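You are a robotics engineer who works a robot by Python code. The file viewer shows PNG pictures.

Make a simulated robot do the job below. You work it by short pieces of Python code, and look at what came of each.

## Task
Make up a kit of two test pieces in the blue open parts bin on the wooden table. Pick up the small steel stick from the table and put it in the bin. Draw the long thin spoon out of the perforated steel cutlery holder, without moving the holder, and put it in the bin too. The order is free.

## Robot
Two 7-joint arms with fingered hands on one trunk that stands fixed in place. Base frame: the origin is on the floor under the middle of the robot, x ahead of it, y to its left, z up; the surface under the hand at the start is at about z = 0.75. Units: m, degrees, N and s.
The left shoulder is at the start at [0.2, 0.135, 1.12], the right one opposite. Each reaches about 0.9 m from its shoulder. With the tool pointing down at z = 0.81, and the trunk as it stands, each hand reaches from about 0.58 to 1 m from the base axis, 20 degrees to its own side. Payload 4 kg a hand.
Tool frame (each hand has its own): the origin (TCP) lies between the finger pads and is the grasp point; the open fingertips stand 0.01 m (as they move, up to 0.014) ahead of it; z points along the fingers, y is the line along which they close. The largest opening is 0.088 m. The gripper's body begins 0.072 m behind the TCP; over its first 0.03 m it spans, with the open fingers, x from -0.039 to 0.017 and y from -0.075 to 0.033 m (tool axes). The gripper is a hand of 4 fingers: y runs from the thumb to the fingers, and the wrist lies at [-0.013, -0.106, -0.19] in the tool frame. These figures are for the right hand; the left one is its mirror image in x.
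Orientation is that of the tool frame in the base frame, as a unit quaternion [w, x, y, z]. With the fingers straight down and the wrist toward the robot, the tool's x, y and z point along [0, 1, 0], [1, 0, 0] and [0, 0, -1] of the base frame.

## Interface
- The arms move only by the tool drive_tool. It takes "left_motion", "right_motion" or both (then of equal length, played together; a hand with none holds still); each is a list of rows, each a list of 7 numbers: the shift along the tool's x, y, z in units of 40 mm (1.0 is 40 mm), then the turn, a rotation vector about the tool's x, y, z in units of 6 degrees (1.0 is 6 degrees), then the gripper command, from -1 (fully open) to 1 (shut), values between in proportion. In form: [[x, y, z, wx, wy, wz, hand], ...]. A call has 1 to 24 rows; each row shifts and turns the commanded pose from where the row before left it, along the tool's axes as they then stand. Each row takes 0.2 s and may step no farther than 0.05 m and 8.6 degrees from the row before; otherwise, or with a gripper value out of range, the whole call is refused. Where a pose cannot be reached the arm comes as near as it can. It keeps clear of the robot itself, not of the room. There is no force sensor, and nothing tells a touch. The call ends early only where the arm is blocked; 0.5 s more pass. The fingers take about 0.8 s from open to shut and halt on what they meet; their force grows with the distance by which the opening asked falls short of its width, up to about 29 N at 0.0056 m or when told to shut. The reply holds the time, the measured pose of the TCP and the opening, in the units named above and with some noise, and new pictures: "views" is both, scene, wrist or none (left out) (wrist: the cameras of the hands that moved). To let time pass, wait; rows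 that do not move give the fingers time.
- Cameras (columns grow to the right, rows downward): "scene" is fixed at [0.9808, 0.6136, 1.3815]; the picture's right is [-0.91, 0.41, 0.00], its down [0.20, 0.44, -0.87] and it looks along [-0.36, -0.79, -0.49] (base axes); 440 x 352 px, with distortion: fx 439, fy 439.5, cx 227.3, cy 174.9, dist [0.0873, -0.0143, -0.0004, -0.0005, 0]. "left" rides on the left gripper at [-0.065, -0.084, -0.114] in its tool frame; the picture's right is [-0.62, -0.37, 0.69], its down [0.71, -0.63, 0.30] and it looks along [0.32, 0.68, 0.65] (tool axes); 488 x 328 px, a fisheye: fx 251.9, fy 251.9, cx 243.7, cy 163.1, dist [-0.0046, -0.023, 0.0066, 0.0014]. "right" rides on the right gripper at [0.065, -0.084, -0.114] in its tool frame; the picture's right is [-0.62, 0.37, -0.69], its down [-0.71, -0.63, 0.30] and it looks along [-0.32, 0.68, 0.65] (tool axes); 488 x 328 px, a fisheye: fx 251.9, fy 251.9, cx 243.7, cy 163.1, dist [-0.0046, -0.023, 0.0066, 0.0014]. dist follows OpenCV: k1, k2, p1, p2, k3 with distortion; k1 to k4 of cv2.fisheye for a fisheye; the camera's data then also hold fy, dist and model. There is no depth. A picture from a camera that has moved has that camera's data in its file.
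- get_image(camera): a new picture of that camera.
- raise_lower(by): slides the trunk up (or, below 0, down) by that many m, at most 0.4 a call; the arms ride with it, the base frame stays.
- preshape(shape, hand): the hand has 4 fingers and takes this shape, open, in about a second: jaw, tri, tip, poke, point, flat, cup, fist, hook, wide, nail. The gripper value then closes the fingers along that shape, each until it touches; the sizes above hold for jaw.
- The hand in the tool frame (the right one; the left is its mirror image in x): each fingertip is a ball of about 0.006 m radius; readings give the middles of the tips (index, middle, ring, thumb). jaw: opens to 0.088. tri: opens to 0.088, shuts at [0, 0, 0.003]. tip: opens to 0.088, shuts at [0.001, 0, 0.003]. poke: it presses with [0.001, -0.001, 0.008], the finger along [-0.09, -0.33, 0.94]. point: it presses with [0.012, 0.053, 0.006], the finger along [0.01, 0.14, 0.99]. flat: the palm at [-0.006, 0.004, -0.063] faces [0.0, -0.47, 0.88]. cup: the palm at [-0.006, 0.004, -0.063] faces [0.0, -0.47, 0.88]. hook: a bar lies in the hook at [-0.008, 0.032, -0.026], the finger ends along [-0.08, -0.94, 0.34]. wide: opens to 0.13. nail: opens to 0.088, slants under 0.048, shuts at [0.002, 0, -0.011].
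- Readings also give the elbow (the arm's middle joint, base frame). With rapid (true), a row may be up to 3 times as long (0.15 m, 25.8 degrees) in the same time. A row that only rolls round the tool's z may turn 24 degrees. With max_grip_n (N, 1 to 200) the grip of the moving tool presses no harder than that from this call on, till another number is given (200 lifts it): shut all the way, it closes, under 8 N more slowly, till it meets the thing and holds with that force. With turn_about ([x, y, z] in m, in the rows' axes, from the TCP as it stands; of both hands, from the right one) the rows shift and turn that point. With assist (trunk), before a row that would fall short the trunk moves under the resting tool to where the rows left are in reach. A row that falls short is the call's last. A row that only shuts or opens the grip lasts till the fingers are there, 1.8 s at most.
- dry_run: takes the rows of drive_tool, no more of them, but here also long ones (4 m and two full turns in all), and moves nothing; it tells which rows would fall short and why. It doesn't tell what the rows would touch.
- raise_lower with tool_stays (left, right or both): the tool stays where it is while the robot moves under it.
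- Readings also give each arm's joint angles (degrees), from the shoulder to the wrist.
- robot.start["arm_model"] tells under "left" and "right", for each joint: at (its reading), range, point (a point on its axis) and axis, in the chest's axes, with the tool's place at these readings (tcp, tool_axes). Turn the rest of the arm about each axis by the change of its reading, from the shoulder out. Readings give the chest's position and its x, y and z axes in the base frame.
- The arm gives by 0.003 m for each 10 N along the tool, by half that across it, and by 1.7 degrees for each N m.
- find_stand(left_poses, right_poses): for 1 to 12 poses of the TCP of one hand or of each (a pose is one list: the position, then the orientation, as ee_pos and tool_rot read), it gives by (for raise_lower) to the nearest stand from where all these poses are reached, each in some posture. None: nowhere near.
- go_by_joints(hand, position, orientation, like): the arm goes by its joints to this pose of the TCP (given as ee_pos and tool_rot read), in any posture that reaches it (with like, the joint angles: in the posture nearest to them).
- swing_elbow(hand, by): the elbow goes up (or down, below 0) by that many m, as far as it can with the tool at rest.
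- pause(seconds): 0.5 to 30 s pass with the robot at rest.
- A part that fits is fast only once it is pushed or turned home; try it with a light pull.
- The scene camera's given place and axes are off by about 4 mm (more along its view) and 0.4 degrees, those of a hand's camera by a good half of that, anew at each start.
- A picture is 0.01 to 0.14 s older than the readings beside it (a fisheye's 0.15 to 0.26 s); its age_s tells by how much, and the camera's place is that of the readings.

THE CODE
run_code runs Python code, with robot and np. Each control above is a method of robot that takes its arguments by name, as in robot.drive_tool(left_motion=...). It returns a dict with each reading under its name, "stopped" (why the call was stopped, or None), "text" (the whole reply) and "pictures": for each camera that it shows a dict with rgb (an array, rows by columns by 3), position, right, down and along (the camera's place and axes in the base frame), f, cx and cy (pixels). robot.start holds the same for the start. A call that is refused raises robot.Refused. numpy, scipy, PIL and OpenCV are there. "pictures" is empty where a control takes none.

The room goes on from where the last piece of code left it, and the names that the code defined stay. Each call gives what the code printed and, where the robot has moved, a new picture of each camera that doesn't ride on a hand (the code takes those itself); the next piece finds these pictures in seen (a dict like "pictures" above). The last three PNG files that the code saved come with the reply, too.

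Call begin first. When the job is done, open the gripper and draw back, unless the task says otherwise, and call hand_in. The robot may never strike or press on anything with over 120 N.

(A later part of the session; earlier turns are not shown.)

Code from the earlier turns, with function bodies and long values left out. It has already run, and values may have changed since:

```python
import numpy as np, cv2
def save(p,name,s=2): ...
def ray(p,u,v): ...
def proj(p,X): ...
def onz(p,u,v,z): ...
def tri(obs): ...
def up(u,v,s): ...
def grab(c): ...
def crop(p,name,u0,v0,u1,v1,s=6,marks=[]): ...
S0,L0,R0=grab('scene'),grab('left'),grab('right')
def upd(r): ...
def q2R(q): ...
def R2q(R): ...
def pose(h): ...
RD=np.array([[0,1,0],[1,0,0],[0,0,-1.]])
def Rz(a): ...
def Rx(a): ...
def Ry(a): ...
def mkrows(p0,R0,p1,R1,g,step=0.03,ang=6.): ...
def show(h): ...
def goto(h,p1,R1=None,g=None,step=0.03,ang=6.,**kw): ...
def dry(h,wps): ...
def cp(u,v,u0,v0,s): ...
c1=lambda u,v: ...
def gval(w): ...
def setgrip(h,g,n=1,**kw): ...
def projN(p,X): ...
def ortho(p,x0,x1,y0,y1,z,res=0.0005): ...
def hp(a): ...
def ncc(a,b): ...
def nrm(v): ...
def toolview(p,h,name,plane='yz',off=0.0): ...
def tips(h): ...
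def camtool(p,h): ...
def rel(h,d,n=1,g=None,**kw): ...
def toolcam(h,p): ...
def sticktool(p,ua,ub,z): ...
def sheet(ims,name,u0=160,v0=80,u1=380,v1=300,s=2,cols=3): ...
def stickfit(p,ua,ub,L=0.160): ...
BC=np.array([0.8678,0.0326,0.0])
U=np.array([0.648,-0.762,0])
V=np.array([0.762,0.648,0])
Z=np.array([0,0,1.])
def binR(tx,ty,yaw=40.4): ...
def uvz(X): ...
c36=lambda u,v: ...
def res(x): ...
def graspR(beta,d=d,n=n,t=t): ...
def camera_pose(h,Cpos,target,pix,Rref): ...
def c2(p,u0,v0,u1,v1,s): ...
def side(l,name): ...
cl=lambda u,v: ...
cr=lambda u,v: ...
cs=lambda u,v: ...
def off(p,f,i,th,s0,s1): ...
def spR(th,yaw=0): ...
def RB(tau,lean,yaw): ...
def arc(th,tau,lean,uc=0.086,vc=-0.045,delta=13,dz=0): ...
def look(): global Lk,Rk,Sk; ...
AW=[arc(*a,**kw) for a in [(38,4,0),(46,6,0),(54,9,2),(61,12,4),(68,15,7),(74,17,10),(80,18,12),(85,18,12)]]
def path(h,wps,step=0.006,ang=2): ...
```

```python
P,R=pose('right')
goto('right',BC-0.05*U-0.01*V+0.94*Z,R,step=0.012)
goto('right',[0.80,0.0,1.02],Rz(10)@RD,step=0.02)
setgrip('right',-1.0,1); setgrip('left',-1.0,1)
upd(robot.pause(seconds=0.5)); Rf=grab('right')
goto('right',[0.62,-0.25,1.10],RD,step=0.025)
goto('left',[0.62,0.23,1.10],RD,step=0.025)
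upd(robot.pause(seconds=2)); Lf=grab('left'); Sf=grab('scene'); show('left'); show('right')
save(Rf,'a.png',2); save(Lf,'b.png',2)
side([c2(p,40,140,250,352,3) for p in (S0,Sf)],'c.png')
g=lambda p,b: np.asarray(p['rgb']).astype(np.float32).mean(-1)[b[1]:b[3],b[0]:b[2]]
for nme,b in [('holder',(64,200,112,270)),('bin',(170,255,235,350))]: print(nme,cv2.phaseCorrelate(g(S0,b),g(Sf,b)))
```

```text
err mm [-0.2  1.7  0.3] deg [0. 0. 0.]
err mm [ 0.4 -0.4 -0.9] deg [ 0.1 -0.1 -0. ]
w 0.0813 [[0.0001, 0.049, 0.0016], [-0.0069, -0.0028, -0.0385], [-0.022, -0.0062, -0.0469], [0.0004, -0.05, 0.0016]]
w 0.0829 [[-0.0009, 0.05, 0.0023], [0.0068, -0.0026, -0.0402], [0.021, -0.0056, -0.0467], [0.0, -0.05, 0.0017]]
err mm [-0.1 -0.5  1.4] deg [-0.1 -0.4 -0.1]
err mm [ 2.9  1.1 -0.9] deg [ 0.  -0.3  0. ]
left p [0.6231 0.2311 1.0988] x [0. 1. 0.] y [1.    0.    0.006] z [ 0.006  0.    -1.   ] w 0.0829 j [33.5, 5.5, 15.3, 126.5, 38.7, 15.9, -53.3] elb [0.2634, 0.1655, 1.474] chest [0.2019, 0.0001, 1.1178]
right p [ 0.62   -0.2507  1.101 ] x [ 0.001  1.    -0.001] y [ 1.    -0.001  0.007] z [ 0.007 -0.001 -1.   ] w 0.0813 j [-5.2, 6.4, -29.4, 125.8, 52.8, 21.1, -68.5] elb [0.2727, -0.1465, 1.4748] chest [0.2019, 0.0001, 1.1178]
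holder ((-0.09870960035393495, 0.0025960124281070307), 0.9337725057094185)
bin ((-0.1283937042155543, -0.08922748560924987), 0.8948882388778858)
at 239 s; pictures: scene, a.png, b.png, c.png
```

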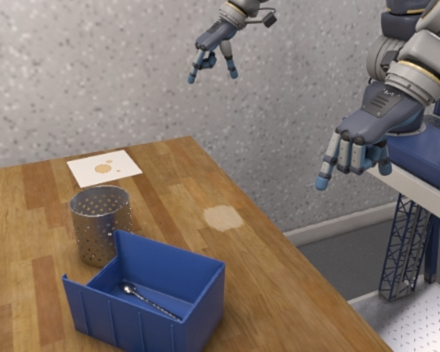

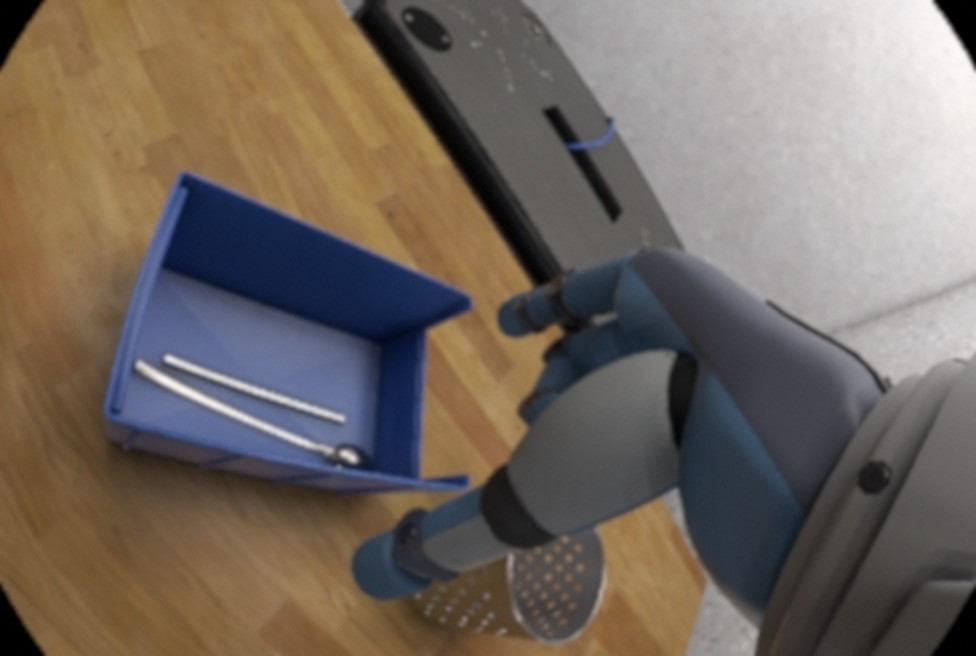

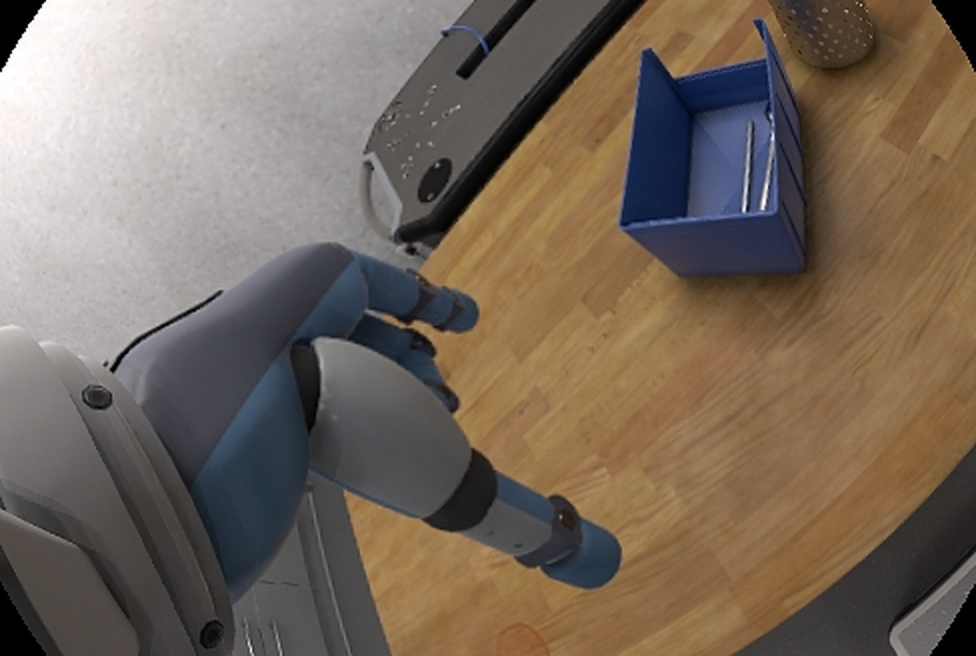

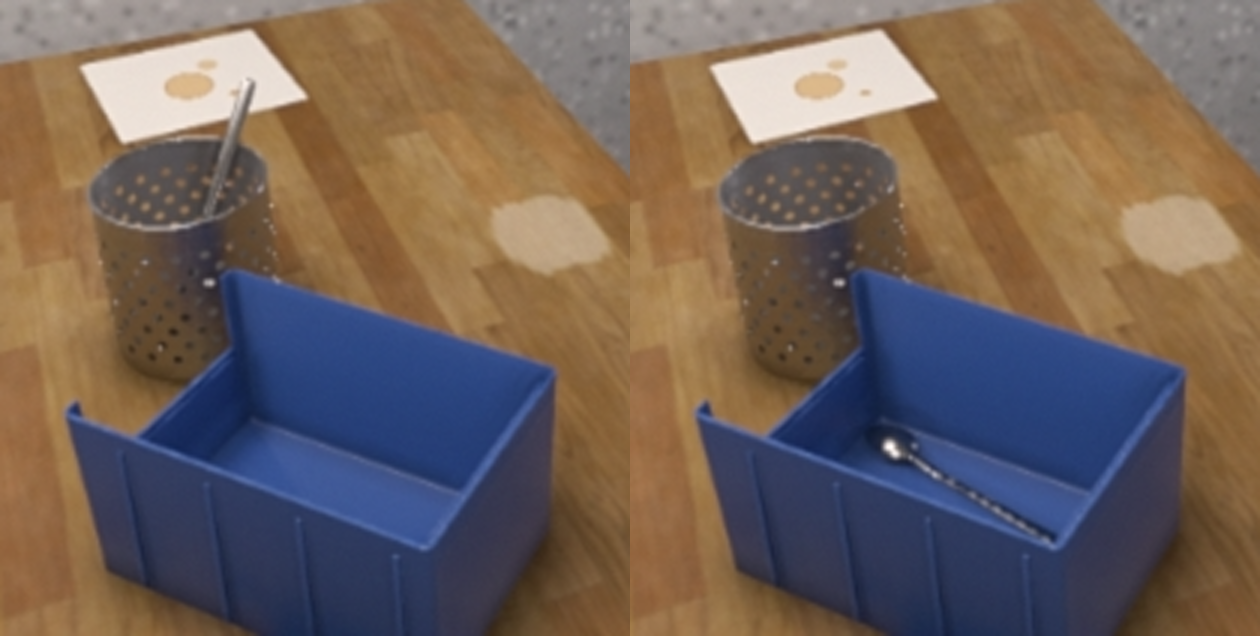

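Request:
hand_in()

```text
Handed in.
```

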